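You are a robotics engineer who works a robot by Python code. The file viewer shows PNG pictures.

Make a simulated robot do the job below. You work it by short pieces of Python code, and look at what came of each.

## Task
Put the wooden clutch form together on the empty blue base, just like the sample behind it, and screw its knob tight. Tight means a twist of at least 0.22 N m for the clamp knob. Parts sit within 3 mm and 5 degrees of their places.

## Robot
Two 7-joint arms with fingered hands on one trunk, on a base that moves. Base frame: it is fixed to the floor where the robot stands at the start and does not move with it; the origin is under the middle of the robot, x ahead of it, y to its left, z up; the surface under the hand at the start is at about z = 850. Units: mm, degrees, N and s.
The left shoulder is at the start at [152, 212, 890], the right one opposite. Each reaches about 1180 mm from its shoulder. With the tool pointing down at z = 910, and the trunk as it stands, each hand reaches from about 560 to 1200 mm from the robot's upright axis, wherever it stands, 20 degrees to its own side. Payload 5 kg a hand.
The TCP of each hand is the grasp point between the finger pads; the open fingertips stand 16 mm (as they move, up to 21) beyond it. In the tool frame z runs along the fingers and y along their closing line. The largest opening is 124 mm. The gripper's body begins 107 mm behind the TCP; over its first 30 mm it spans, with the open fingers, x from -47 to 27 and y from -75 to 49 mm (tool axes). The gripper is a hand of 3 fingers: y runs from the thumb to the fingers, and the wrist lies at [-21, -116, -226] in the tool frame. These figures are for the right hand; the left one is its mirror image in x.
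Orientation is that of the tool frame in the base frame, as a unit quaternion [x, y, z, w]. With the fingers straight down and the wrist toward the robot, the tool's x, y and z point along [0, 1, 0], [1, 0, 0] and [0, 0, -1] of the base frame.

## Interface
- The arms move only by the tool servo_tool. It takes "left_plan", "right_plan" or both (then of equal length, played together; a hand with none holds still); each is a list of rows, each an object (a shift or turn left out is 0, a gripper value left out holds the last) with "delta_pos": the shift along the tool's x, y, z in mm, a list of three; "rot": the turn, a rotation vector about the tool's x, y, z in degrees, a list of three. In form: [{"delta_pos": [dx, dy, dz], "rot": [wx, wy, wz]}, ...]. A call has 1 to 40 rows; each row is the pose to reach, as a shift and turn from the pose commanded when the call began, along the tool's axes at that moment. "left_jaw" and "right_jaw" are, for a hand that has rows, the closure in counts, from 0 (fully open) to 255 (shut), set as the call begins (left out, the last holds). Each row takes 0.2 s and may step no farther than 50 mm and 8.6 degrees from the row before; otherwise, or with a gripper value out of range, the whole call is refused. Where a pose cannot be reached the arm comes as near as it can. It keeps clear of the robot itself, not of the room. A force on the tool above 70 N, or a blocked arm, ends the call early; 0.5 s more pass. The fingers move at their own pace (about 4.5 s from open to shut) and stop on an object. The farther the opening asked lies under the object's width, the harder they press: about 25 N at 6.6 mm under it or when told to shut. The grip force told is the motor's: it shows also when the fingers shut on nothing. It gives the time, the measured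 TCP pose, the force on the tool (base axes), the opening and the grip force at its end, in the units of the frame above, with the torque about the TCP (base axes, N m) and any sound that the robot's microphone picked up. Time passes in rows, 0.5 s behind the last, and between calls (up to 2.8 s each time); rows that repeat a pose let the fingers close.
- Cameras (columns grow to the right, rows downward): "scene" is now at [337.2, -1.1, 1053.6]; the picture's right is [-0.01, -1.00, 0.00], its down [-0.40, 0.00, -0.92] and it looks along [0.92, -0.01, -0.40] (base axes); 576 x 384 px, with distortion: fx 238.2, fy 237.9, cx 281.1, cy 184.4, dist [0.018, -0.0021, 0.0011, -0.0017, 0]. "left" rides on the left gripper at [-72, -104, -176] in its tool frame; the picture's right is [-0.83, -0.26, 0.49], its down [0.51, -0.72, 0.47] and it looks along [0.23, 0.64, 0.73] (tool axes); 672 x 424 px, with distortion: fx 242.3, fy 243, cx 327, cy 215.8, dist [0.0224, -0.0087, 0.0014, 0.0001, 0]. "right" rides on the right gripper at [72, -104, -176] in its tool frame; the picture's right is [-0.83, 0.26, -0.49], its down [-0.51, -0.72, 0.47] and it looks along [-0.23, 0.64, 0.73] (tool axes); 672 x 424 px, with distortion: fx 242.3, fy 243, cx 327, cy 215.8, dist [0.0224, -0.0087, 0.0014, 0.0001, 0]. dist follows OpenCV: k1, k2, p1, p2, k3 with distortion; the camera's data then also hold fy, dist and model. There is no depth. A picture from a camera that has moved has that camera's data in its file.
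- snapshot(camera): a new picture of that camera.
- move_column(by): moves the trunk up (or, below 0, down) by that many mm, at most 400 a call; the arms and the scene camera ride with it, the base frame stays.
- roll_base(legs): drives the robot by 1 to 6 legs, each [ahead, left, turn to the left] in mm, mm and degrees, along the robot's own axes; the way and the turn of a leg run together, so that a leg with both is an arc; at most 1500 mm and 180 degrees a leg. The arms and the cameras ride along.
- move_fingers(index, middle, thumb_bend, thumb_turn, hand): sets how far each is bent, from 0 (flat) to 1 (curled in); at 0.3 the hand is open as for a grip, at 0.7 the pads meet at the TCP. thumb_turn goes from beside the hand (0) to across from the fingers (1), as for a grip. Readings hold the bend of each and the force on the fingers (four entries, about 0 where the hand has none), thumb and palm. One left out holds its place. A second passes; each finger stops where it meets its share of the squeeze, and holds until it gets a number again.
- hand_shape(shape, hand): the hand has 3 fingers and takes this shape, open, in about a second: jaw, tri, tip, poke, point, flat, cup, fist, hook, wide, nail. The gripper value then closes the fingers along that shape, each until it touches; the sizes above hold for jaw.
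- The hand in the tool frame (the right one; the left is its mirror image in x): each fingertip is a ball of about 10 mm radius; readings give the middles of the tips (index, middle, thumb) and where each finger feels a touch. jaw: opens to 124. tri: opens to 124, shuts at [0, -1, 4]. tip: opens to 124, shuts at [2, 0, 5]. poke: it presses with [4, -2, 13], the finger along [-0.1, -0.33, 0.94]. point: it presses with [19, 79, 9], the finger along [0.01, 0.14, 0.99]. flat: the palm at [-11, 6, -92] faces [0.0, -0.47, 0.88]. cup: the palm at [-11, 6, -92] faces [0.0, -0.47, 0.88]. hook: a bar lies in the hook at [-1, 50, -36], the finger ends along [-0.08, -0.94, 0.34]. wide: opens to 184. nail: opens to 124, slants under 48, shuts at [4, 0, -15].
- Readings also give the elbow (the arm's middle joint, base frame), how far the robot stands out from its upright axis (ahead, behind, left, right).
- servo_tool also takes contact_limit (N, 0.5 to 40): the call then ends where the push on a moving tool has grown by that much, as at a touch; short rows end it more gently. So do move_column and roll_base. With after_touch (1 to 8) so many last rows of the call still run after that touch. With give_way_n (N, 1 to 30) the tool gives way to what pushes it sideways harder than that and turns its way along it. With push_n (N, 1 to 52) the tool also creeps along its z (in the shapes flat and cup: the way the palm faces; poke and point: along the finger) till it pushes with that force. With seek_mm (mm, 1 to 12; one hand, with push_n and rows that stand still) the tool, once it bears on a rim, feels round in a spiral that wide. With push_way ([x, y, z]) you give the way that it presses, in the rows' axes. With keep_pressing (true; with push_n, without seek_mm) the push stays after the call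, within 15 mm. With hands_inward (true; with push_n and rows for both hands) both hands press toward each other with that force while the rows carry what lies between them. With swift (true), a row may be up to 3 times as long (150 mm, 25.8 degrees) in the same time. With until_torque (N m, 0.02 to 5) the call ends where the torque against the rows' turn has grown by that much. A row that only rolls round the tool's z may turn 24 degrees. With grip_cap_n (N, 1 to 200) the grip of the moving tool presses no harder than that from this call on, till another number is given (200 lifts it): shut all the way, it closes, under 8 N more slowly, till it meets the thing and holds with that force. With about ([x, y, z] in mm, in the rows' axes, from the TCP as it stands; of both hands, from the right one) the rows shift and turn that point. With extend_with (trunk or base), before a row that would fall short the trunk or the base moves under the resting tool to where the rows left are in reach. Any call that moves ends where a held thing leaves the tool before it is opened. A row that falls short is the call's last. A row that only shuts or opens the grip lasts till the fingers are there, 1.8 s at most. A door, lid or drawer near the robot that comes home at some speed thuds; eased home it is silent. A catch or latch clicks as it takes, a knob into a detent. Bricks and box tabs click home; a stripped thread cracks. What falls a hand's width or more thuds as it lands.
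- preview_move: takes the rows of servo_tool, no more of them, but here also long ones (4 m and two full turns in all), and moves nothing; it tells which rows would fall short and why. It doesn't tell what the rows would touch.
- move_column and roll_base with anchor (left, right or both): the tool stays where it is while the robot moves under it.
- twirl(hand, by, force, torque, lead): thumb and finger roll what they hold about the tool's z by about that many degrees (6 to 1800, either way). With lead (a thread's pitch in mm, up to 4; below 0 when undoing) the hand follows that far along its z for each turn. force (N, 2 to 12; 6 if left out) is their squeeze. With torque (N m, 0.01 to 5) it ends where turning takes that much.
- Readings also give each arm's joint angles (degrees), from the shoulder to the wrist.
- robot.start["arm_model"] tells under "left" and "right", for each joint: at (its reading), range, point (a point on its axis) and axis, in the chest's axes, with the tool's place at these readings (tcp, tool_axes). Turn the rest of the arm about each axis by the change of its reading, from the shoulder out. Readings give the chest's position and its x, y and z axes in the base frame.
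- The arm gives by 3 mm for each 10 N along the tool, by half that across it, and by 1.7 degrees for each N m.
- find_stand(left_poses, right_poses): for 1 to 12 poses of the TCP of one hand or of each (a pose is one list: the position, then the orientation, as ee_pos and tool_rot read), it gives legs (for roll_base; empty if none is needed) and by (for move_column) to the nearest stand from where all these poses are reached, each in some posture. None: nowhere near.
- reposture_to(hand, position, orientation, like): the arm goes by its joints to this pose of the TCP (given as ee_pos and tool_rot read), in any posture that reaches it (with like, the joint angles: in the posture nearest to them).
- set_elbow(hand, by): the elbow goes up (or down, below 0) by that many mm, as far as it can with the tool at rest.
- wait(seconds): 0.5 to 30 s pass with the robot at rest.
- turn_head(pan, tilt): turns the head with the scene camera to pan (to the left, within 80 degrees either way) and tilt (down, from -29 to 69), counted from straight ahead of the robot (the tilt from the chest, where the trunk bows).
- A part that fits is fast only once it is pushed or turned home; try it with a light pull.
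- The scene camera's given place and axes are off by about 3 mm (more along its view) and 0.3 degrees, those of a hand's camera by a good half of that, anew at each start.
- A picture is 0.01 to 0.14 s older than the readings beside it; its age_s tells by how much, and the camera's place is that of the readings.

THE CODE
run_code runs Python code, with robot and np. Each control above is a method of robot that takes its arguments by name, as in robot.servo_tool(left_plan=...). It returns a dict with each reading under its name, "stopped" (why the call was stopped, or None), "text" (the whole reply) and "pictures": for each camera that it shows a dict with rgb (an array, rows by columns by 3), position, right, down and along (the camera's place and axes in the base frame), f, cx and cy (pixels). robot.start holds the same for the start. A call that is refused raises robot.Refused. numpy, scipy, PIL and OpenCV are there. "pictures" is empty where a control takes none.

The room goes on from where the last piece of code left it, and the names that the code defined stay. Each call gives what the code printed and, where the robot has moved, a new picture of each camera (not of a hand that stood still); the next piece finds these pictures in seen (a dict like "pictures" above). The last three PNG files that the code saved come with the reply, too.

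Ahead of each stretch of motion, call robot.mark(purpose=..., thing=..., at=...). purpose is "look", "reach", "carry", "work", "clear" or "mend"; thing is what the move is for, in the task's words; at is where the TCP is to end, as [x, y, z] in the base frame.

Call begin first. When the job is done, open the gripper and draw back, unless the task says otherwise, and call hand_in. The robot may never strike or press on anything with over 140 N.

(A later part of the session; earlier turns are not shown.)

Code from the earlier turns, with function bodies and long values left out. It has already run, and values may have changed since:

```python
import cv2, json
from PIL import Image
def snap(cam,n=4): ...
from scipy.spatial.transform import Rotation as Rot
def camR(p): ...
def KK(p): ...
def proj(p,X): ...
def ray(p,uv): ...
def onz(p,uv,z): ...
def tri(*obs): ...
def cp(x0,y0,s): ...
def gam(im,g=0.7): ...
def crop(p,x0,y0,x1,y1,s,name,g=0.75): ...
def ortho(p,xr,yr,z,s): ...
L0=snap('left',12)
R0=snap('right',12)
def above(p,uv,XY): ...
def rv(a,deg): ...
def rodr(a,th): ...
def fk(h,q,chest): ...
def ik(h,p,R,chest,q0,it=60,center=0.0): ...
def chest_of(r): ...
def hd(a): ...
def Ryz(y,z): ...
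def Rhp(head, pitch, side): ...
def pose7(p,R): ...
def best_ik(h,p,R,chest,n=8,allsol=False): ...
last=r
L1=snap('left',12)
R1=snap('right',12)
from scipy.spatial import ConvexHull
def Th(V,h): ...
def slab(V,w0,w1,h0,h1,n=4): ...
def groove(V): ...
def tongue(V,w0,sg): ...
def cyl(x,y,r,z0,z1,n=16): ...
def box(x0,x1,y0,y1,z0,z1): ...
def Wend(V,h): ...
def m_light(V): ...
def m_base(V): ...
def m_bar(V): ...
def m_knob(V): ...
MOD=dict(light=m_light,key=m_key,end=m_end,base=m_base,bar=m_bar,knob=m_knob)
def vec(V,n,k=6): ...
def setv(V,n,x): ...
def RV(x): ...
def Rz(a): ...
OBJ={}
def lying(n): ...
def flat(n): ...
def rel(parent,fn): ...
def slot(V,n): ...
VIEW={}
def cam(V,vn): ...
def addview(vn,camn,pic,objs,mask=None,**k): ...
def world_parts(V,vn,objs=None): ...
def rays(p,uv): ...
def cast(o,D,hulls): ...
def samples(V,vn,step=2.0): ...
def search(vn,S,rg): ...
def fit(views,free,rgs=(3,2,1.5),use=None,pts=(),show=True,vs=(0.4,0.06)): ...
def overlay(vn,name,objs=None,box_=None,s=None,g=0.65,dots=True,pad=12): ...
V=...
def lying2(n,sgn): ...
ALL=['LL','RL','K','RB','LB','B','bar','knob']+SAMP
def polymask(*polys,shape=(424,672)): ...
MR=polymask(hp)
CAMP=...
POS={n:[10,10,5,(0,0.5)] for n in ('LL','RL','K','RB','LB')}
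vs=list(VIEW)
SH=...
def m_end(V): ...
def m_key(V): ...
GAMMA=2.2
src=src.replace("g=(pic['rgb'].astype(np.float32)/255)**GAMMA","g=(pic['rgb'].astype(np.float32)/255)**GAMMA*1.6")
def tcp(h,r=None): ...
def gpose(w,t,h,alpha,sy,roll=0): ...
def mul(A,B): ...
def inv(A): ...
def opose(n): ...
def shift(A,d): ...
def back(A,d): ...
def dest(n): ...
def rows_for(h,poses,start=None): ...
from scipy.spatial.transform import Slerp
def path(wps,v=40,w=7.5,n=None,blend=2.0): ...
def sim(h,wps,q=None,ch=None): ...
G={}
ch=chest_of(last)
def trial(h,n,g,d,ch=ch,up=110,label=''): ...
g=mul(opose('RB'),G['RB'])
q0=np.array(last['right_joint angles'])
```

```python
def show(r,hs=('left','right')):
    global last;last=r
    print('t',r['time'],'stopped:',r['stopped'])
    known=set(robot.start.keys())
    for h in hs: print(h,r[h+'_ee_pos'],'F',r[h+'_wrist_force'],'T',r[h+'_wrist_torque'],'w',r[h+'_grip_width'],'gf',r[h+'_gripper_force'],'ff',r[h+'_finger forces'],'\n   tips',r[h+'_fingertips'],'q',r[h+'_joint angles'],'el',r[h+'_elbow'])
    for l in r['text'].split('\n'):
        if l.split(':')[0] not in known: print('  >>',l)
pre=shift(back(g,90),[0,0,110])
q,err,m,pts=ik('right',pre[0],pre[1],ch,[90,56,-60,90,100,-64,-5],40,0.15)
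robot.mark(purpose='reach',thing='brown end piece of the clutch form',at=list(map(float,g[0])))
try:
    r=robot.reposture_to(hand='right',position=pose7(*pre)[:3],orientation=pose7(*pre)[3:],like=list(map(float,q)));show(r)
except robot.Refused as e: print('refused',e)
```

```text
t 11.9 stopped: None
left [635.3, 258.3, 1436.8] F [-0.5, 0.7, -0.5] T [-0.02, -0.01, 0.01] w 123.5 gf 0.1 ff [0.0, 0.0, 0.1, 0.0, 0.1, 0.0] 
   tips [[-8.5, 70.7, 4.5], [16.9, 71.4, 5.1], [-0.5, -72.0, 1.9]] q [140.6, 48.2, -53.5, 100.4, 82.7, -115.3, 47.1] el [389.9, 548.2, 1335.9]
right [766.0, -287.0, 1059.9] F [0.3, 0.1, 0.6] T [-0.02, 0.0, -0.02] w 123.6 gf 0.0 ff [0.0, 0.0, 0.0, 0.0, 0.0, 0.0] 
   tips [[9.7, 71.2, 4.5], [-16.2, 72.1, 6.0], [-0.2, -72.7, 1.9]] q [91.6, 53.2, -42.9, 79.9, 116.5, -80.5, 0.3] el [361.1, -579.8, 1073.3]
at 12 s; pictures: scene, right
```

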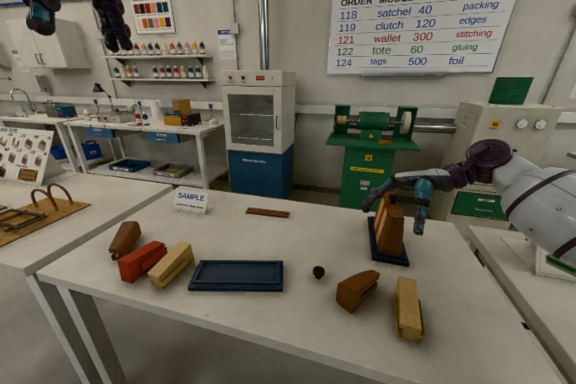

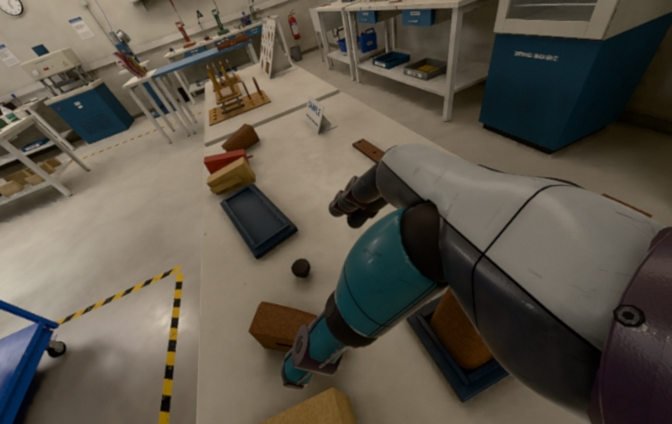

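```python
src=src.replace("vs=(0.4,0.06)","vs=(0.7,0.13)");exec(src)
R2=snap('right',12);S2=snap('scene',8)
addview('R2','right',R2,ALL,MR)
fit(['R2'],{},rgs=(4,3,2),show=2)
fit(list(VIEW),{**CAMP,**POS,'zt':5},rgs=(2,1.5,1.2),show=2)
overlay('R2','a.png')
crop(S2,350,125,530,260,8,'b.png',0.6)
T=tcp('right')
print([proj(cam(V,'S1'),T[0]+T[1]@np.array(x)) for x in last['right_fingertips']])
im=cv2.resize(gam(S2['rgb'][125:260,350:530],0.6),None,fx=8,fy=8,interpolation=cv2.INTER_CUBIC)
for y in range(-120,101,20):
    for z in range(-220,21,20):
        u=proj(cam(V,'S1'),T[0]+T[1]@np.array([0,y,z]));cv2.circle(im,(int((u[0]-349.5)*8),int((u[1]-124.5)*8)),4 if y==0 or z%100==0 else 2,(255,0,0),-1)
Image.fromarray(im).save('b.png')
```

```text
n 827 med px 0.109
v_R2 -2.60(0.29) -1.87(0.29) 1.75(0.16) -0.04(0.03) -0.07(0.03) -0.02(0.03)
n 8275 med px 0.093
c_scene 0.54(0.97) 0.35(0.94) 1.19(0.99) -0.28(0.09) 0.21(0.11) -0.08(0.09); c_left 1.34(0.83) 0.31(0.84) -0.42(0.98) -0.02(0.09) 0.12(0.09) 0.04(0.09); c_right -0.32(0.71) -1.38(0.87) 5.39(0.89) -0.09(0.07) 0.02(0.08) 0.02(0.09); LL 863.64(1.02) 301.98(0.81) 156.11(0.16); RL 710.96(0.96) -314.53(0.72) 158.14(0.11); K 766.75(1.14) 427.54(0.82) -19.87(0.26); RB 654.25(0.90) -184.37(0.70) -49.08(0.13); LB 974.16(1.31) 546.58(1.02) -168.76(0.36); B 778.08(0.91) 113.43(0.73) 88.22(0.09); SB 950.38(1.01) -389.89(0.87) -16.17(0.10); bar 1137.19(1.00) 42.94(1.05) 77.01(0.17); knob 774.16(0.89) -119.51(0.73); zt 850.00(0.82); v_S0 0.11(0.57) 0.05(0.56) -0.12(0.51) -0.03(0.09) 0.01(0.09) -0.01(0.09); v_S1 -0.04(0.59) -0.01(0.57) 0.16(0.51) -0.04(0.09) 0.04(0.09) -0.02(0.09); v_L0 0.58(0.55) 0.09(0.57) -0.10(0.55) -0.09(0.08) 0.05(0.08) 0.08(0.08); v_L1 -0.12(0.56) 0.02(0.60) 0.06(0.55) 0.07(0.08) 0.04(0.08) -0.05(0.08); v_R0 -0.08(0.53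) -0.05(0.51) -0.14(0.50) -0.02(0.08) -0.02(0.07) -0.00(0.07); v_R1 0.54(0.55) 0.20(0.58) 0.23(0.52) -0.04(0.08) 0.06(0.07) 0.03(0.07); v_R2 -0.57(0.62) -0.62(0.54) 0.46(0.58) -0.01(0.08) -0.02(0.08) -0.01(0.08)
a.png R2 (190, 111, 517, 424) 3
[array([362.94, 205.41]), array([365.46, 209.55]), array([417.65, 230.09])]
at 12 s; pictures: a.png, b.png
```

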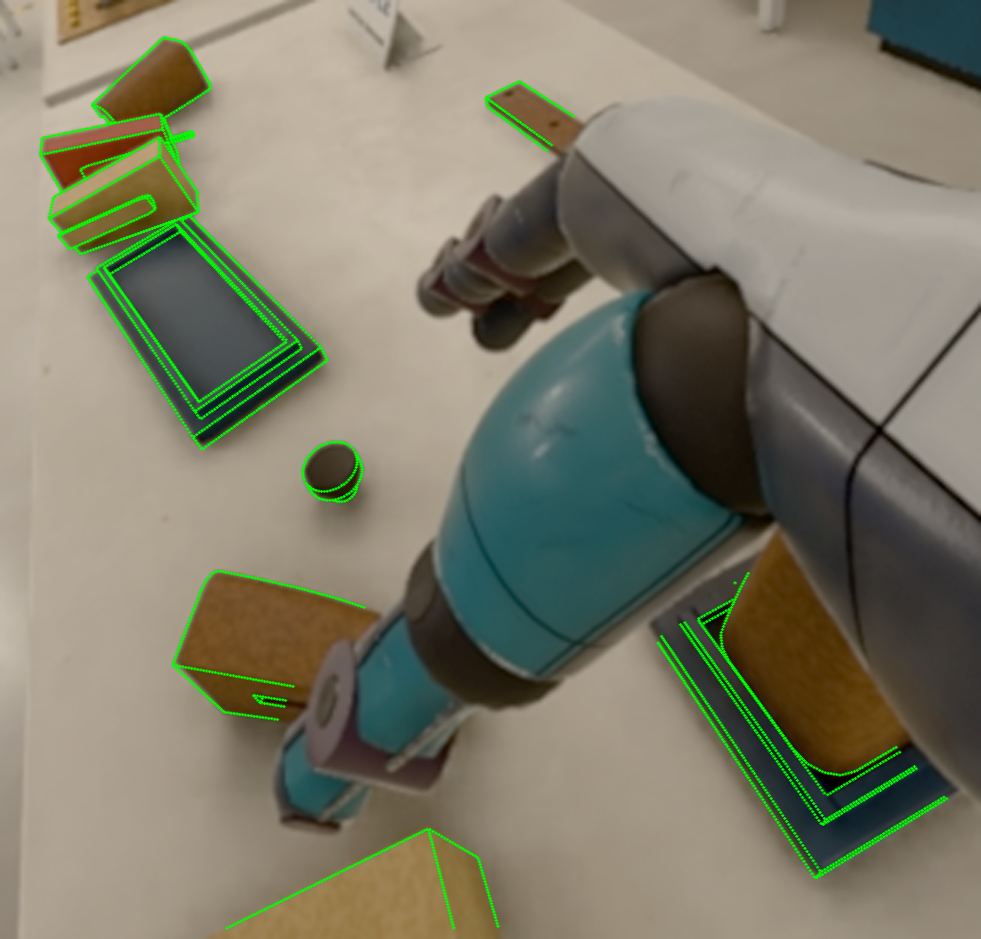

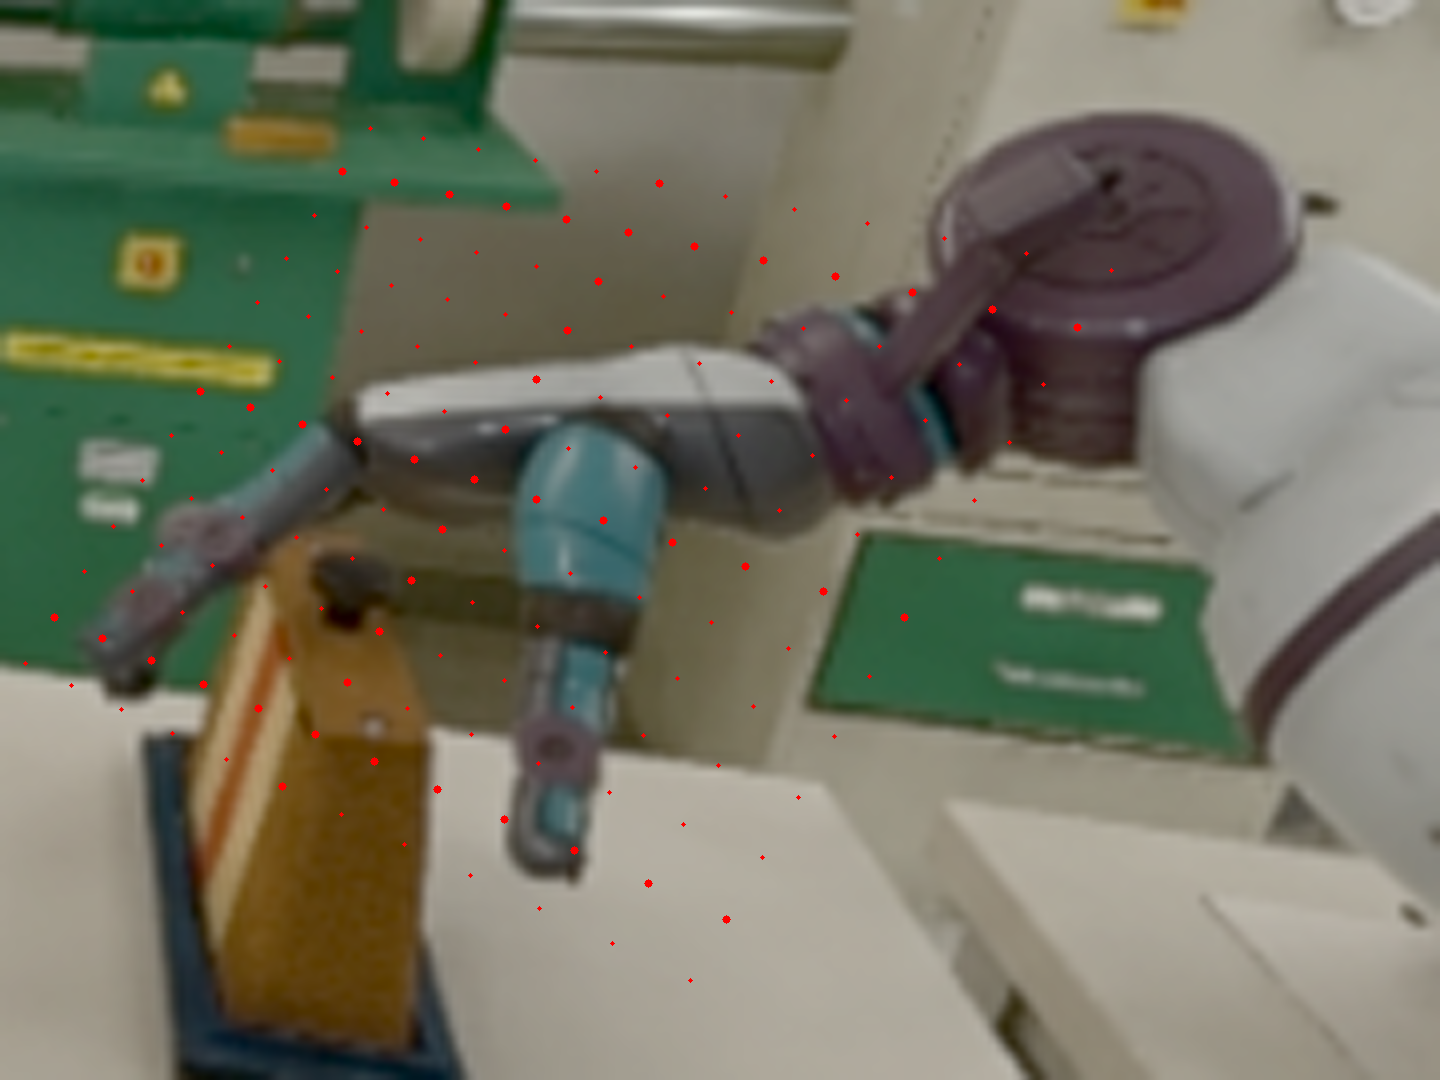

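```python
def handsph(h,o):
    y=o/2+10;S=[]
    def seg(a,b,r0,r1,n):
        for s in np.linspace(0,1,n): S.append(list(np.array(a)*(1-s)+np.array(b)*s)+[r0+(r1-r0)*s])
    for x in (9,-16):
        mid=(x-2,(y+48)/2+4+ (124-o)*0.08,-32);seg((x,y,7),mid,10,12,6);seg(mid,(x-5,48,-80),12,13,5)
    tb=np.array((0,-15,-100.));tt=np.array((0,-y,6.));tm=(tb+tt)/2+[0,-3,0]
    seg(tt,tm,10.5,13,7);seg(tm+[0,2,-10],tb,19,21,5)
    for x in (2,-20): seg((x,38,-90),(x-3,-52,-140),17,25,8)
    seg((-21,-62,-155),(-21,-90,-190),32,32,3);S.append([-21,-116,-226,62]);S.append([75,-110,-184,24]);seg((10,-70,-165),(70,-105,-185),10,10,5)
    S=np.array(S,float)
    if h=='left': S[:,0]*=-1
    return S
def clear(h,poses,o,objs):
    S=handsph(h,o);out={}
    parts=[(ob,ConvexHull(P).equations) for ob,i,P in world_parts(V,'S0',objs)]
    for p,R in poses:
        X=S[:,:3]@R.T+p
        for ob,E in parts: out[ob]=min(out.get(ob,1e9),((X@E[:,:3].T+E[:,3]).max(1)-S[:,3]).min())
        out['table']=min(out.get('table',1e9),(np.maximum(X[:,2]-850,-(X[:,:2]-[567,-67])@hd(-16.4)[:2])-S[:,3]).min())
    return {k:round(float(v),1) for k,v in out.items() if v<60}
g=mul(opose('RB'),G['RB']);gl=mul(opose('LB'),G['LB'])
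pr=path([tcp('right'),shift(back(g,40),[0,0,30]),g],v=25)
print(len(pr),clear('right',pr,76,ALL))
pl=path([shift(back(gl,70),[0,0,60]),shift(back(gl,40),[0,0,15]),gl],v=25)
print(clear('left',pl,76,ALL))
print(Wend(V,84),Wend(V,92))
print(robot.preview_move(right_plan=rows_for('right',pr))['text'])
```

```text
10 {'RL': 5.8, 'RB': 3.6, 'knob': 53.9, 'SB': 38.0, 'sLm': 39.2, 'sEm': 39.0, 'sbar': 24.7, 'table': 8.1}
{'K': -0.9, 'LB': -2.8, 'table': 10.2}
42.7824540215907 41.238954100017665
every row is in reach
right fingertips at the last pose, as now bent (base frame): [[782.0, -189.0, 888.0], [792.0, -202.0, 870.0], [671.0, -279.0, 885.0]]
at 12 s; pictures: scene
```

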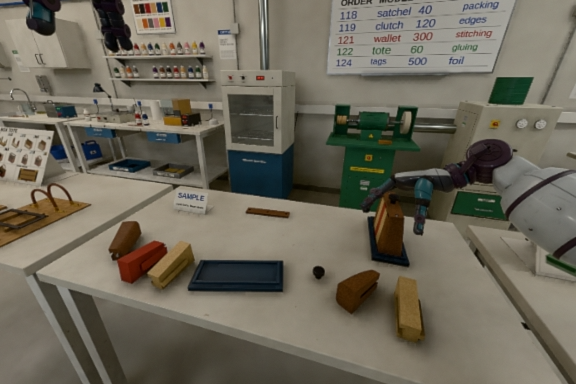

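```python
from scipy.spatial import cKDTree
def surf(P,d=2.5):
    h=ConvexHull(P);out=[]
    for s in h.simplices:
        a,b,c=P[s];n=int(max(np.linalg.norm(a-b),np.linalg.norm(a-c),np.linalg.norm(c-b))/d)+2
        u,v=np.meshgrid(np.linspace(0,1,n),np.linspace(0,1,n));m=u+v<=1.0001
        out.append(a+u[m][:,None]*(b-a)+v[m][:,None]*(c-a))
    return np.vstack(out)
def clear(h,poses,o,objs):
    S=handsph(h,o);out={}
    X=np.vstack([S[:,:3]@R.T+p for p,R in poses]);rr=np.tile(S[:,3],len(poses))
    for ob in objs:
        T=cKDTree(np.vstack([surf(P) for _,i,P in world_parts(V,'S0',[ob])]));d=T.query(X)[0]-rr;i=d.argmin()
        out[ob]=(round(float(d[i]),1),int(i//len(S)),S[i%len(S),:3].round().tolist())
    d=np.maximum(X[:,2]-850,-(X[:,:2]-[567,-67])@hd(-16.4)[:2])-rr;i=d.argmin();out['table']=(round(float(d[i]),1),int(i//len(S)),S[i%len(S),:3].round().tolist())
    return {k:v for k,v in out.items() if v[0]<50}
CMD={h:tcp(h) for h in ('left','right')};CMD['right']=pre
CMD['left']=(np.array([636.2,258.3,1436.7]),tcp('left')[1])
def jaw(o): return int(round(255*(1-o/124)))
LOG=[]
def go(left=None,right=None,quiet=False,**k):
    a={}
    for h,ps in (('left',left),('right',right)):
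        if ps is not None: a[h+'_plan']=rows_for(h,ps,CMD[h])
    r=robot.servo_tool(**a,**k);global last;last=r
    hs=[h for h in ('left','right') if h+'_plan' in a]
    if not quiet: show(r,hs)
    for h,ps in (('left',left),('right',right)):
        if ps is None: continue
        T=tcp(h);e=T[0]-ps[-1][0];er=Rot.from_matrix(T[1]@ps[-1][1].T).as_rotvec(degrees=True)
        if not quiet: print('   ',h,'meas-cmd',e,er)
        LOG.append((h,ps[-1],T,r['stopped']))
        CMD[h]=ps[-1] if not r['stopped'] else T
    return r
G['LB']=gpose(22,1,92,55,1,-6);gl=mul(opose('LB'),G['LB'])
print(clear('left',pl,70,['LB','K']),clear('right',pr,74,['RB','RL']))
pl=path([CMD['left'],shift(back(gl,60),[0,0,45])])
pr=path([CMD['right'],shift(back(g,40),[0,0,30])],n=len(pl));print(len(pl))
robot.mark(purpose='reach',thing='brown end pieces of the clutch form',at=list(map(float,g[0])))
r=go(pl,pr,left_jaw=jaw(72),right_jaw=jaw(74))
```

```text
{'LB': (4.5, 6, [-0.0, -35.0, -38.0]), 'K': (6.1, 6, [-6.0, 51.0, -56.0]), 'table': (10.2, 6, [-9.0, 45.0, 7.0])} {'RB': (5.6, 9, [0.0, -38.0, -29.0]), 'RL': (13.3, 9, [0.0, -32.0, -57.0]), 'table': (8.1, 9, [-16.0, 47.0, 7.0])}
17
t 15.6 stopped: None
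left [831.7, 501.3, 958.2] F [0.8, 0.4, -0.3] T [0.02, -0.01, -0.01] w 71.7 gf 0.0 ff [0.0, 0.1, 0.0, 0.1, 0.1, 0.0] 
   tips [[-7.7, 44.4, 5.0], [14.9, 46.4, 5.2], [0.0, -47.5, 4.2]] q [83.2, 76.8, -58.7, 92.7, 127.6, -28.1, -122.6] el [203.2, 669.1, 1128.7]
right [746.4, -258.8, 944.1] F [-0.7, 0.0, 0.6] T [0.03, 0.03, -0.01] w 73.6 gf 0.0 ff [0.0, 0.1, 0.1, 0.1, 0.1, 0.0] 
   tips [[8.8, 46.7, 5.3], [-15.1, 46.5, 4.5], [0.4, -47.6, 3.6]] q [80.6, 53.3, -42.8, 84.3, 114.5, -72.4, -4.3] el [332.7, -580.0, 1024.2]
  >> left joints allow a turn about the tool's z of: [190.0, -360.0]
  >> right joints allow a turn about the tool's z of: [170.0, -80.0]
    left meas-cmd [ 1.83 -0.12  1.29] [-0.09 -0.52  0.  ]
    right meas-cmd [-0.25  1.17  1.07] [ 0.04 -0.1   0.13]
at 16 s; pictures: scene, right, left
```

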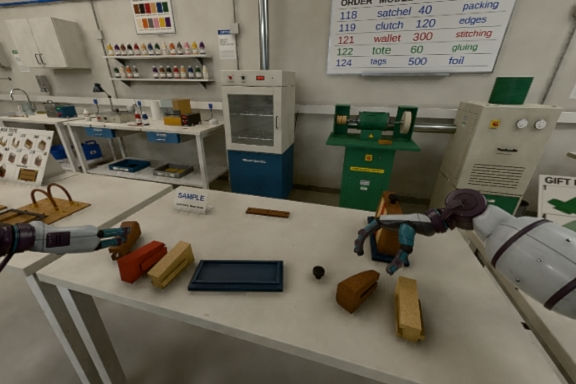

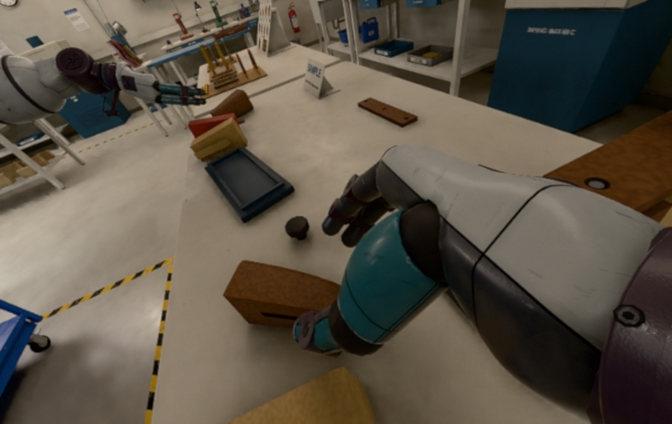

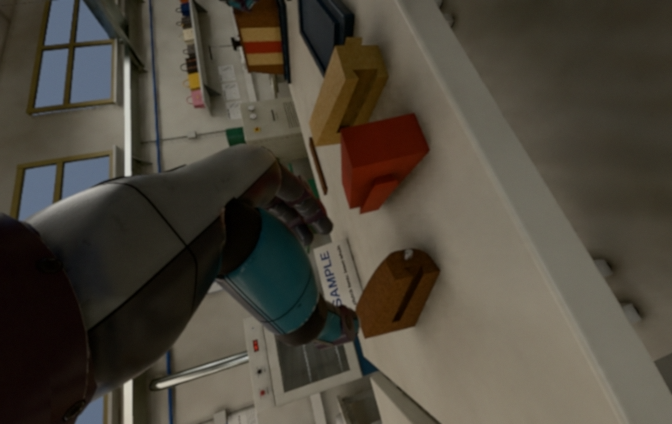

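```python
R3=snap('right',12);L3=snap('left',12)
hp2=[(320,228),(335,195),(352,175),(375,165),(390,145),(420,141),(500,170),(590,188),(672,222),(672,424),(560,424),(480,345),(445,292),(385,345),(365,357),(335,358),(300,350),(291,328),(305,312),(335,300),(345,262),(357,245),(340,247),(338,235)]
MR2=polymask(hp2);ML2=polymask([(654-x,y) for x,y in hp2],[(225,0),(262,0),(262,16),(225,16)])
addview('R3','right',R3,ALL,MR2);addview('L3','left',L3,ALL,ML2)
fit(['R3','L3'],{},rgs=(4,3,2),show=2)
SH={n:(V[n],2) for n in list(SH)+['kn','ew']}
fit(list(VIEW),{**CAMP,**POS,'zt':5,**SH},rgs=(2,1.5,1.2),show=2)
overlay('L3','a.png',box_=(300,25,450,220),g=0.5,s=6)
overlay('L3','b.png',['LB'],g=0.5)
overlay('R3','c.png',box_=(520,100,672,240))
```

```text
n 2314 med px 0.108
v_R3 -1.58(0.14) 0.70(0.14) 0.04(0.12) 0.02(0.02) 0.03(0.02) -0.02(0.02); v_L3 -2.76(0.11) -2.79(0.12) 0.81(0.14) 0.03(0.02) 0.11(0.02) 0.14(0.02)
n 10581 med px 0.093
c_scene -0.03(0.85) 0.75(0.81) 1.24(1.03) -0.27(0.09) 0.22(0.10) -0.08(0.09); c_left 0.25(0.62) 0.10(0.57) -0.13(0.93) 0.00(0.08) 0.15(0.07) 0.08(0.07); c_right -0.04(0.70) -1.24(0.77) 5.52(0.84) -0.07(0.06) 0.05(0.07) 0.03(0.07); LL 865.30(0.61) 303.19(0.62) 156.01(0.12); RL 711.93(0.75) -314.91(0.77) 158.15(0.10); K 768.18(0.68) 429.11(0.64) -19.94(0.13); RB 655.64(0.69) -184.20(0.67) -49.24(0.13); LB 976.44(0.79) 548.67(0.85) -168.91(0.15); B 779.39(0.58) 114.16(0.52) 88.19(0.07); SB 951.97(0.85) -390.62(0.89) -16.18(0.08); bar 1139.78(0.80) 43.45(0.79) 76.99(0.14); knob 775.52(0.65) -119.45(0.62); zt 848.54(0.69); H 125.58(0.19); T0 70.45(0.13); T1 48.40(0.11); gd 10.73(0.25); hg 30.34(0.57); gn 10.22(0.14); gw 13.94(0.52); ht 31.05(0.40); tn 5.33(0.39); tw 8.82(0.15); td 10.05(0.12); Wl 39.70(0.09); Wk 39.74(0.16); W0 50.16(0.25); W1 32.17(0.28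); Wb 4.39(0.19); Wc 0.55(0.14); rc 15.97(0.52); rc1 15.93(0.54); pw 113.41(0.21); pt 38.11(0.12); rw 5.70(0.13); bh 15.33(0.15); rh 8.90(0.14); bw 129.97(0.18); bt 54.70(0.09); aw 94.34(0.23); at 19.94(0.12); ah 10.34(0.16); kr 17.68(0.12); kh0 16.43(0.40); kh 26.71(0.23); ks 9.29(0.21); kw 13.59(0.25); en 5.71(0.30); kn 9.86(0.59); ew 9.59(0.90); v_S0 -0.01(0.57) 0.30(0.57) 0.20(0.53) -0.04(0.09) 0.02(0.09) -0.01(0.09); v_S1 0.01(0.58) -0.21(0.57) -0.16(0.53) -0.03(0.09) 0.04(0.09) -0.01(0.09); v_L0 0.72(0.51) 0.23(0.56) 0.15(0.51) -0.11(0.07) 0.01(0.08) 0.06(0.07); v_L1 -0.36(0.57) -0.02(0.60) -0.21(0.54) 0.07(0.07) 0.00(0.08) -0.08(0.07); v_R0 -0.23(0.49) -0.39(0.46) 0.19(0.50) -0.02(0.07) -0.04(0.07) 0.01(0.06); v_R1 0.67(0.56) -0.03(0.57) -0.10(0.52) -0.02(0.07) 0.05(0.07) 0.06(0.06); v_R2 0.11(0.49) -0.63(0.47) 0.33(0.46) 0.00(0.07) -0.00(0.07) -0.03(0.07); v_R3 -0.57(0.48) 0.63(0.44) 0.14(0.44) -0.00(0.07) 0.03(0.06) -0.01(0.06); v_L3 -0.27(0.59) -0.18(0.63) 0.04(0.55) 0.04(0.08) 0.10(0.08) 0.08(0.07)
a.png L3 (300, 25, 450, 220) 6
b.png L3 (342, 235, 452, 351) 8
c.png R3 (520, 100, 672, 240) 7
at 16 s; pictures: a.png, b.png, c.png
```

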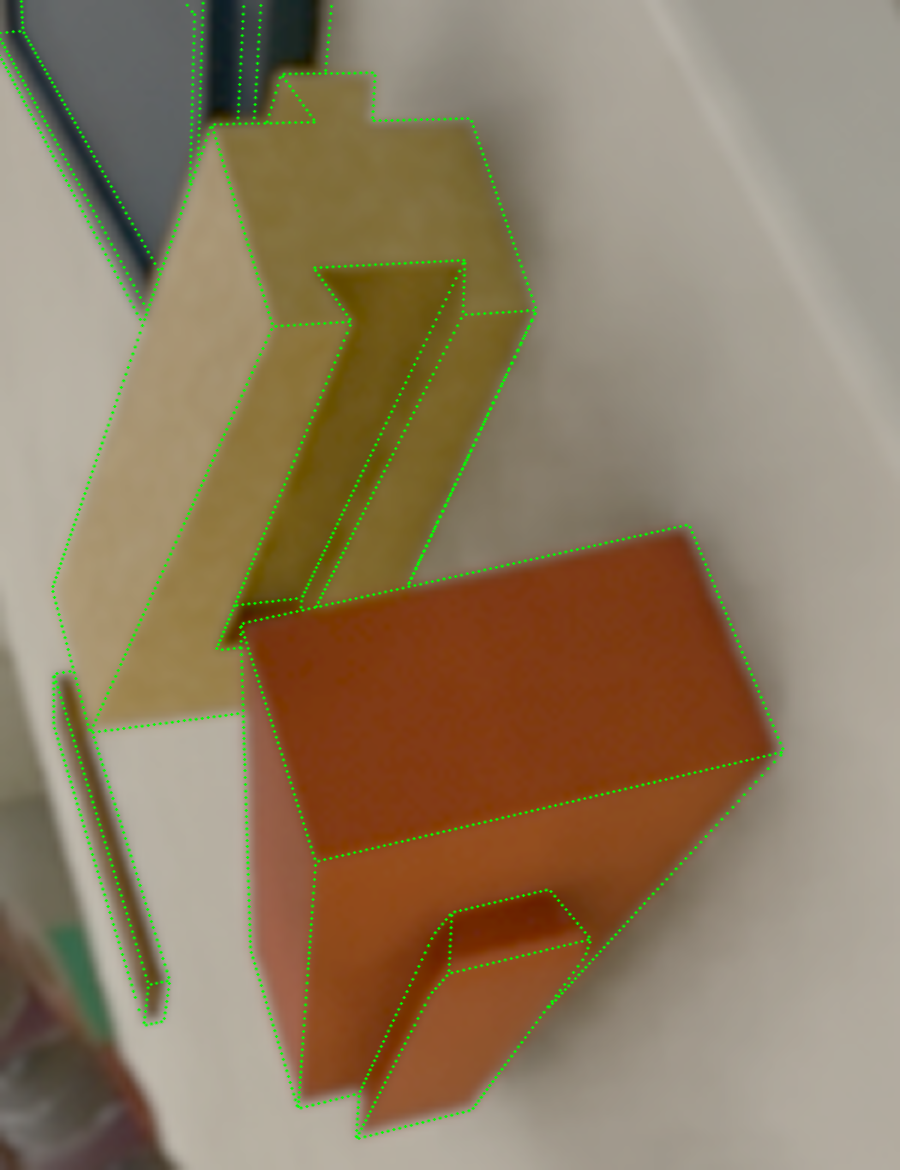

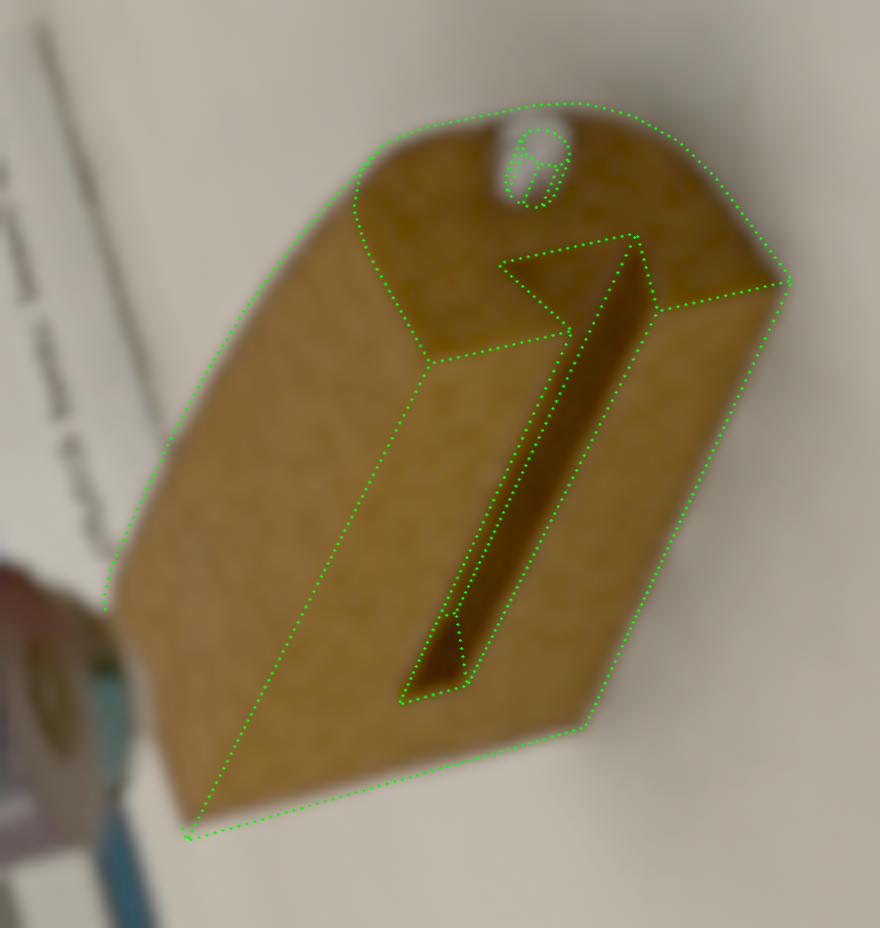

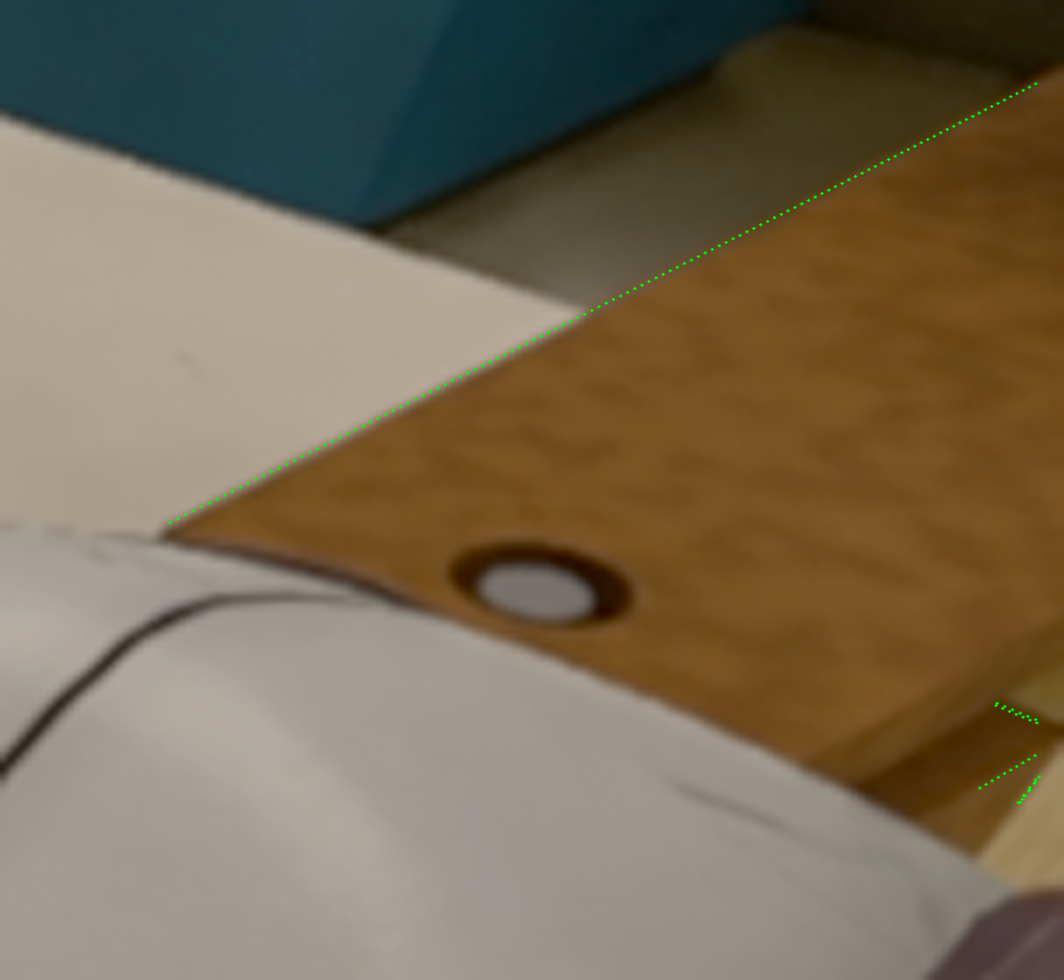

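```python
V.update(hp=10,wp=21)
def blend(A,B,k): return A[0]+(B[0]-A[0])*k,Rot.from_rotvec(k*Rot.from_matrix(B[1]@A[1].T).as_rotvec()).as_matrix()@A[1]
def dif(A,B): return A[0]-B[0],Rot.from_matrix(A[1]@B[1].T).as_rotvec(degrees=True)
MOUNT={'left':(np.array([-72.,-104,-176.2]),RV([-31.72,-48.78,-144.17])),'right':(np.array([72.,-104,-176.2]),RV([-31.72,48.78,144.17]))}
def tcpv(vn):
    v=VIEW[vn];e=vec(V,'v_'+vn);return mul((v['pic']['position']+v['R0']@e[:3],v['R0']@RV(e[3:])),inv(MOUNT[v['cam']]))
for h,vn in (('left','L3'),('right','R3')):
    print(dif(tcpv(vn),CMD[h]),dif(tcp(h),CMD[h]))
    CMD[h]=blend(CMD[h],blend(tcpv(vn),tcp(h),0.4),0.7)
g=mul(opose('RB'),G['RB']);gl=mul(opose('LB'),G['LB'])
pl=path([CMD['left'],shift(back(gl,30),[0,0,12]),gl],v=18)
pr=path([CMD['right'],g],v=18,n=len(pl));print(len(pl))
print(clear('left',pl,72,['LB','K']),clear('right',pr,74,['RB','RL','sbar','sEm']))
r=go(pl,pr)
```

```text
(array([4.22, 0.62, 0.41]), array([-0.08, -0.48, -0.04])) (array([ 1.83, -0.12,  1.29]), array([-0.09, -0.52,  0.  ]))
(array([-0.31,  0.27, -0.75]), array([ 0.08, -0.17,  0.06])) (array([-0.25,  1.17,  1.07]), array([ 0.04, -0.1 ,  0.13]))
8
{'LB': (5.1, 7, [-0.0, -36.0, -38.0]), 'K': (6.8, 6, [-6.0, 53.0, -44.0]), 'table': (8.9, 7, [-9.0, 46.0, 7.0])} {'RB': (5.6, 7, [0.0, -38.0, -29.0]), 'RL': (13.6, 7, [0.0, -32.0, -57.0]), 'sbar': (43.9, 0, [-21.0, 12.0, -104.0]), 'sEm': (47.5, 0, [-20.0, 25.0, -97.0]), 'table': (6.8, 7, [-16.0, 47.0, 7.0])}
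t 17.7 stopped: None
left [883.9, 509.4, 880.0] F [1.5, 1.1, -0.4] T [-0.01, 0.02, -0.01] w 71.7 gf 0.0 ff [0.0, 0.0, 0.0, 0.0, 0.1, 0.1] 
   tips [[-7.7, 44.4, 5.0], [14.9, 46.4, 5.2], [0.0, -47.5, 4.2]] q [80.3, 67.8, -57.6, 80.3, 131.0, -30.1, -132.5] el [252.5, 644.0, 1078.3]
right [732.3, -238.2, 884.2] F [-1.1, -1.0, 0.3] T [-0.04, -0.04, -0.03] w 73.6 gf 0.1 ff [0.1, 0.1, 0.1, 0.0, 0.1, 0.0] 
   tips [[8.8, 46.7, 5.3], [-15.1, 46.5, 4.5], [0.4, -47.6, 3.6]] q [75.4, 52.5, -43.0, 86.1, 112.7, -68.2, -6.1] el [319.2, -575.4, 997.7]
  >> left joints allow a turn about the tool's z of: [200.0, -360.0]
  >> right joints allow a turn about the tool's z of: [180.0, -80.0]
    left meas-cmd [ 0.15  0.61 -0.58] [-0.12  0.06  0.15]
    right meas-cmd [ 1.18 -0.98  0.76] [ 0.03 -0.1   0.29]
at 18 s; pictures: scene, right, left
```

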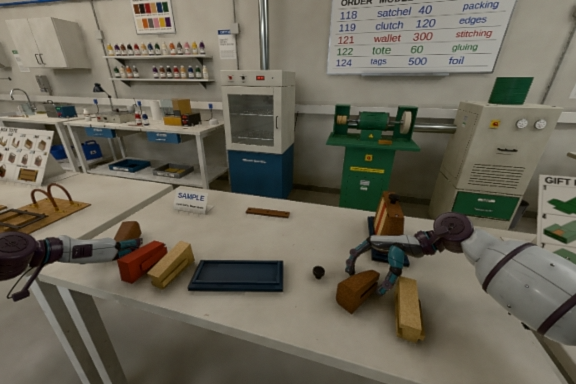

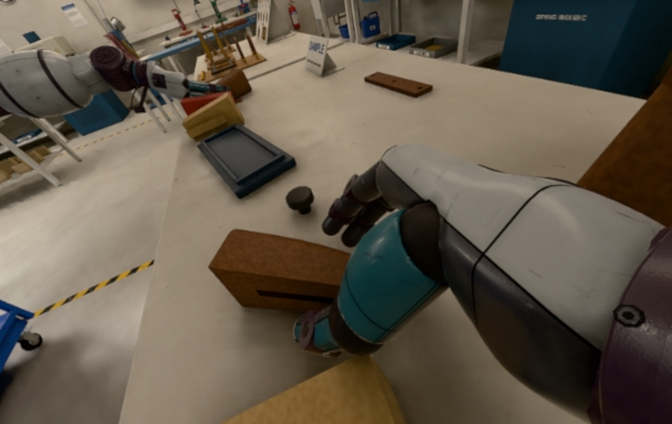

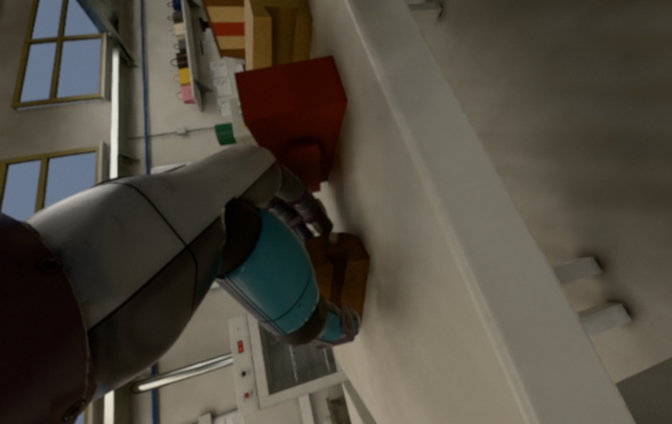

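```python
R4=snap('right',12);L4=snap('left',12)
addview('R4','right',R4,ALL,MR2|polymask([(130,60),(225,80),(225,97),(130,110)]));addview('L4','left',L4,ALL,ML2)
fit(['R4','L4'],{},rgs=(4,3,2),show=2)
fit(list(VIEW),{**CAMP,**POS,'zt':5},rgs=(1.5,1.2),show=2)
for h,vn,n in (('left','L4','LB'),('right','R4','RB')):
    print(dif(tcpv(vn),CMD[h]))
    CMD[h]=blend(CMD[h],blend(tcpv(vn),tcp(h),0.4),0.5)
    T=mul(inv(opose(n)),CMD[h]);tp=np.array(last[h+'_fingertips']);tp[:,1]=[31,31,-31];print(tp@T[1].T+T[0])
```

```text
n 1651 med px 0.098
v_R4 0.92(0.10) 0.78(0.12) 0.66(0.12) 0.00(0.02) -0.01(0.02) -0.10(0.02); v_L4 0.26(0.11) 0.64(0.11) 1.29(0.18) 0.00(0.02) 0.15(0.03) -0.05(0.03)
n 12184 med px 0.094
c_scene 0.07(0.79) 0.69(0.77) 0.87(0.76) -0.27(0.09) 0.21(0.10) -0.09(0.09); c_left 0.17(0.57) 0.24(0.50) -0.07(0.69) -0.01(0.07) 0.19(0.06) 0.06(0.06); c_right 0.24(0.58) -1.12(0.69) 5.35(0.61) -0.07(0.06) 0.03(0.06) -0.00(0.07); LL 865.03(0.54) 303.25(0.53) 156.03(0.11); RL 711.77(0.68) -315.07(0.48) 158.15(0.08); K 767.82(0.59) 429.11(0.50) -19.90(0.11); RB 655.54(0.60) -184.39(0.47) -49.15(0.09); LB 976.12(0.68) 548.79(0.61) -168.91(0.13); B 779.14(0.51) 114.19(0.47) 88.21(0.07); SB 952.00(0.74) -390.74(0.57) -16.14(0.07); bar 1139.64(0.59) 43.47(0.71) 77.03(0.13); knob 775.40(0.57) -119.48(0.48); zt 848.66(0.58); v_S0 0.02(0.57) 0.32(0.55) 0.22(0.51) -0.04(0.09) 0.02(0.09) -0.01(0.09); v_S1 -0.01(0.58) -0.24(0.56) -0.20(0.51) -0.03(0.09) 0.04(0.09) -0.02(0.09); v_L0 0.67(0.50) 0.29(0.55) -0.08(0.48) -0.10(0.07) -0.01(0.07) 0.06(0.07); v_L1 -0.52(0.53) 0.01(0.59) -0.43(0.50) 0.07(0.07) -0.02(0.07) -0.08(0.07); v_R0 -0.34(0.47) -0.49(0.43) 0.07(0.46) -0.02(0.07) -0.03(0.06) 0.02(0.06); v_R1 0.66(0.54) -0.12(0.56) -0.22(0.50) -0.01(0.07) 0.05(0.06) 0.07(0.06); v_R2 -0.11(0.44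) -0.85(0.42) 0.18(0.39) -0.01(0.06) -0.01(0.06) -0.02(0.06); v_R3 -0.79(0.40) 0.51(0.37) 0.05(0.38) -0.00(0.06) 0.02(0.06) 0.01(0.06); v_L3 -0.31(0.44) -0.51(0.47) -0.35(0.44) 0.03(0.07) 0.06(0.07) 0.09(0.06); v_R4 0.67(0.40) 0.56(0.37) 0.47(0.38) -0.01(0.06) -0.01(0.06) -0.08(0.06); v_L4 0.22(0.43) 0.28(0.47) 0.86(0.45) -0.01(0.07) 0.12(0.07) -0.03(0.07)
(array([ 0.07,  2.13, -0.43]), array([-0.07,  0.07,  0.21]))
[[ 51.56  -3.98 101.58]
 [ 52.9   14.41  88.51]
 [ -9.73   2.75  91.45]]
(array([ 0.92, -0.26,  0.3 ]), array([ 0.08, -0.18,  0.17]))
[[ 54.58   9.43  82.18]
 [ 52.97  -5.32 100.94]
 [ -7.83   5.25  84.31]]
at 18 s; pictures: none, as the robot has not moved
```

```python
gl=shift(CMD['left'],-3.3*opose('LB')[1][:,1]);g=shift(CMD['right'],-4.5*opose('RB')[1][:,1]-1.5*opose('RB')[1][:,0]-2*opose('RB')[1][:,2])
r=go([gl]*10,[g]*10,left_jaw=255,right_jaw=255)
```

```text
t 20.1 stopped: None
left [883.7, 509.2, 878.0] F [0.0, 1.3, 0.8] T [0.03, -0.01, 0.0] w 31.1 gf 25.2 ff [14.0, 7.9, 0.0, 0.0, 23.9, 0.0] 
   tips [[-8.9, 23.7, 4.7], [16.2, 24.7, 4.7], [0.0, -27.6, 3.4]] q [80.1, 67.6, -57.6, 80.2, 130.8, -29.9, -132.5] el [254.1, 645.0, 1076.2]
right [728.3, -237.2, 879.9] F [0.3, 0.9, 0.4] T [-0.01, 0.04, -0.01] w 32.9 gf 25.1 ff [15.1, 7.6, 0.1, 0.1, 23.1, 0.1] 
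   tips [[9.3, 25.8, 5.5], [-15.4, 24.0, 4.8], [0.3, -28.8, 3.3]] q [74.8, 52.6, -43.0, 86.6, 112.6, -67.8, -6.2] el [317.7, -580.3, 997.3]
  >> left_mean force: [-0.21, 0.01, 0.27]
  >> left_touch: [[-7.7, 16.8, 6.4], [15.7, 18.4, 6.4], [1.0, -23.0, 4.5]]
  >> right_mean force: [0.26, 0.09, 0.15]
  >> right_touch: [[8.9, 18.9, 5.2], [-15.2, 15.6, 4.9], [0.2, -24.0, 3.0]]
  >> left joints allow a turn about the tool's z of: [200.0, -360.0]
  >> right joints allow a turn about the tool's z of: [190.0, -80.0]
    left meas-cmd [-0.38 -0.41  0.95] [ 0.07 -0.03  0.28]
    right meas-cmd [-0.64 -0.52  0.53] [ 0.   -0.03  0.18]
at 20 s; pictures: scene, right, left
```

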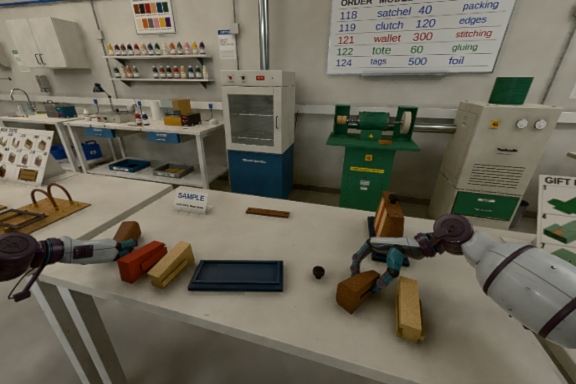

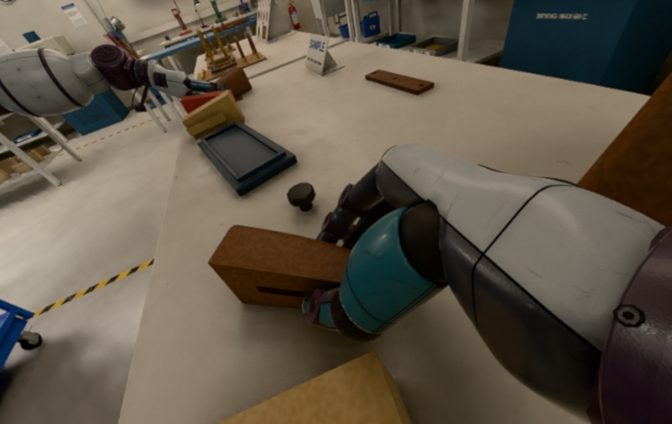

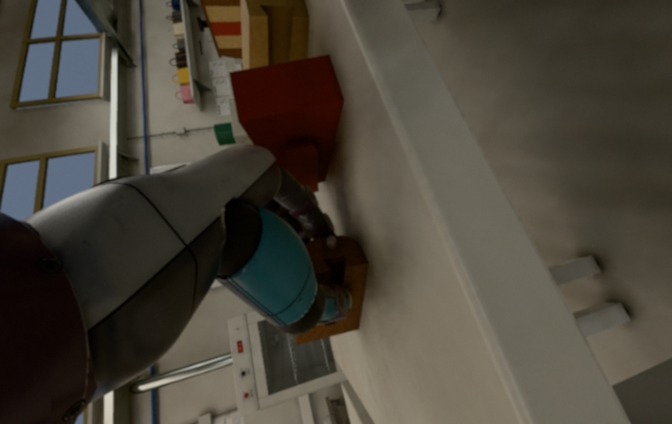

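```python
G['RB']=mul(inv(opose('RB')),CMD['right']);G['LB']=mul(inv(opose('LB')),CMD['left'])
def heldclear(kind,Gr,poses,objs):
    P=np.vstack([surf(p,6) for p in MOD[kind](V)]);out={}
    X=[(P-Gr[0])@Gr[1]@R.T+p for p,R in poses]
    for ob in objs:
        T=cKDTree(np.vstack([surf(Q) for _,i,Q in world_parts(V,'S0',[ob])]));d=[T.query(x)[0].min() for x in X];out[ob]=(round(min(d),1),int(np.argmin(d)))
    out['z']=[int(x[:,2].min()) for x in X]
    return out
e=mul(dest('Ep'),G['RB']);el=mul(dest('Em'),G['LB'])
wr=[g,shift(g,[-15,20,110]),shift(e,[0,-25,80]),shift(e,[0,0,22])]
waitL=(np.array([800,470,1075.]),el[1])
wl=[gl,shift(gl,[0,0,120]),waitL]
pr=path(wr,v=32,w=6);pl=path(wl,v=32,w=6,n=len(pr));print(len(pr),len(pl))
print(clear('right',pr,34,['RL','sbar','sEm','LL','B']),heldclear('end',G['RB'],pr,['knob','B','LL']))
print(clear('left',pl,34,['K','LL']),heldclear('end',G['LB'],pl,['K','LL']))
print(robot.preview_move(right_plan=rows_for('right',pr,CMD['right']),left_plan=rows_for('left',pl,CMD['left']))['text'])
```

```text
25 25
{'RL': (23.7, 0, [0.0, -22.0, -57.0]), 'table': (11.5, 0, [-16.0, 27.0, 7.0])} {'knob': (np.float64(66.8), 0), 'B': (np.float64(13.4), 24), 'LL': (np.float64(48.7), 24), 'z': [857, 879, 910, 938, 951, 949, 943, 938, 933, 929, 925, 922, 920, 919, 919, 920, 921, 924, 927, 932, 937, 934, 915, 894, 885]}
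{'K': (9.9, 0, [-4.0, 48.0, -80.0]), 'table': (13.1, 0, [-9.0, 27.0, 7.0])} {'K': (np.float64(47.2), 20), 'LL': (np.float64(121.0), 24), 'z': [856, 876, 903, 930, 954, 963, 961, 956, 952, 949, 946, 944, 942, 942, 941, 942, 943, 946, 949, 953, 957, 963, 969, 974, 976]}
left hand would fall short: row 22, 23, 24, 25 (row 22: joint 6 at its end (1 is at the shoulder); short by 8.0 mm and 7.0 degrees; no clear posture reaches the last pose from here; it does with the base 71.0 mm ahead and 71.0 to the left and the trunk moved by -150.0; with extend_with the robot looks for a place from which the rows are in reach)
left fingertips at the last pose, as now bent (base frame): [[788.0, 446.0, 1080.0], [808.0, 442.0, 1065.0], [798.0, 496.0, 1071.0]]
right fingertips at the last pose, as now bent (base frame): [[779.0, 222.0, 965.0], [795.0, 218.0, 984.0], [781.0, 167.0, 968.0]]
at 20 s; pictures: scene
```

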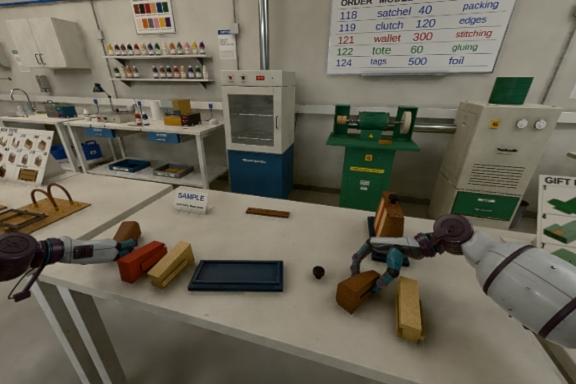

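```python
def camat(h,T):
    p,R=mul(T,MOUNT[h]);q=dict(L0 if h=='left' else R0);q['position']=p;q['right'],q['down'],q['along']=R.T;return q
waitL=(np.array([815,450,1050.]),blend(gl,el,0.55)[1])
print(proj(camat('left',waitL),dest('Ep')[0]))
wl=[gl,shift(gl,[0,0,120]),waitL]
pl=path(wl,v=32,w=6,n=len(pr))
hc=heldclear('end',G['LB'],pl,['K','LL']);print(hc)
tx=robot.preview_move(right_plan=rows_for('right',pr,CMD['right']),left_plan=rows_for('left',pl,CMD['left']))['text'];print(tx)
if 'every row' in tx and hc['K'][0]>25:
    robot.mark(purpose='carry',thing='brown end piece of the clutch form',at=list(map(float,e[0])))
    r=go(pl,pr)
```

```text
[360.16 171.54]
{'K': (np.float64(50.4), 24), 'LL': (np.float64(124.0), 24), 'z': [853, 866, 883, 900, 918, 935, 952, 963, 965, 963, 961, 959, 957, 955, 954, 953, 952, 951, 950, 950, 950, 950, 951, 951, 952]}
every row is in reach
left fingertips at the last pose, as now bent (base frame): [[805.0, 426.0, 1045.0], [830.0, 424.0, 1049.0], [814.0, 477.0, 1047.0]]
right fingertips at the last pose, as now bent (base frame): [[779.0, 222.0, 965.0], [795.0, 218.0, 984.0], [781.0, 167.0, 968.0]]
t 25.8 stopped: None
left [813.3, 449.1, 1049.9] F [0.0, 0.4, -2.5] T [0.02, 0.08, 0.0] w 30.1 gf 25.0 ff [14.1, 8.1, 0.0, 0.0, 24.9, 0.1] 
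   tips [[-8.2, 23.3, 4.4], [14.5, 25.0, 4.5], [0.0, -27.6, 3.4]] q [114.8, 56.5, -70.3, 65.7, 117.8, -89.4, -80.8] el [371.5, 591.5, 1178.3]
right [781.1, 194.9, 972.6] F [0.0, 0.3, -1.4] T [0.0, 0.05, -0.01] w 30.9 gf 25.1 ff [16.6, 7.4, 0.1, 0.0, 24.8, 0.1] 
   tips [[7.9, 25.7, 4.6], [-14.1, 22.8, 4.7], [0.3, -28.8, 3.3]] q [95.8, 20.0, -70.9, 105.9, 31.8, -54.7, -16.6] el [502.0, -343.7, 1020.1]
  >> left_touch: [[-7.4, 15.5, 5.3], [16.4, 18.4, 6.0], [-0.5, -22.7, 3.9]]
  >> right_touch: [[7.7, 18.8, 4.3], [-13.4, 14.8, 4.8], [1.0, -23.0, 3.0]]
  >> left joints allow a turn about the tool's z of: [90.0, -240.0]
  >> right joints allow a turn about the tool's z of: [180.0, -210.0]
    left meas-cmd [-1.7 -0.9 -0.1] [0.29 0.21 0.08]
    right meas-cmd [ 2.7  -0.83 -0.99] [-0.26  0.27 -0.25]
at 26 s; pictures: scene, right, left
```

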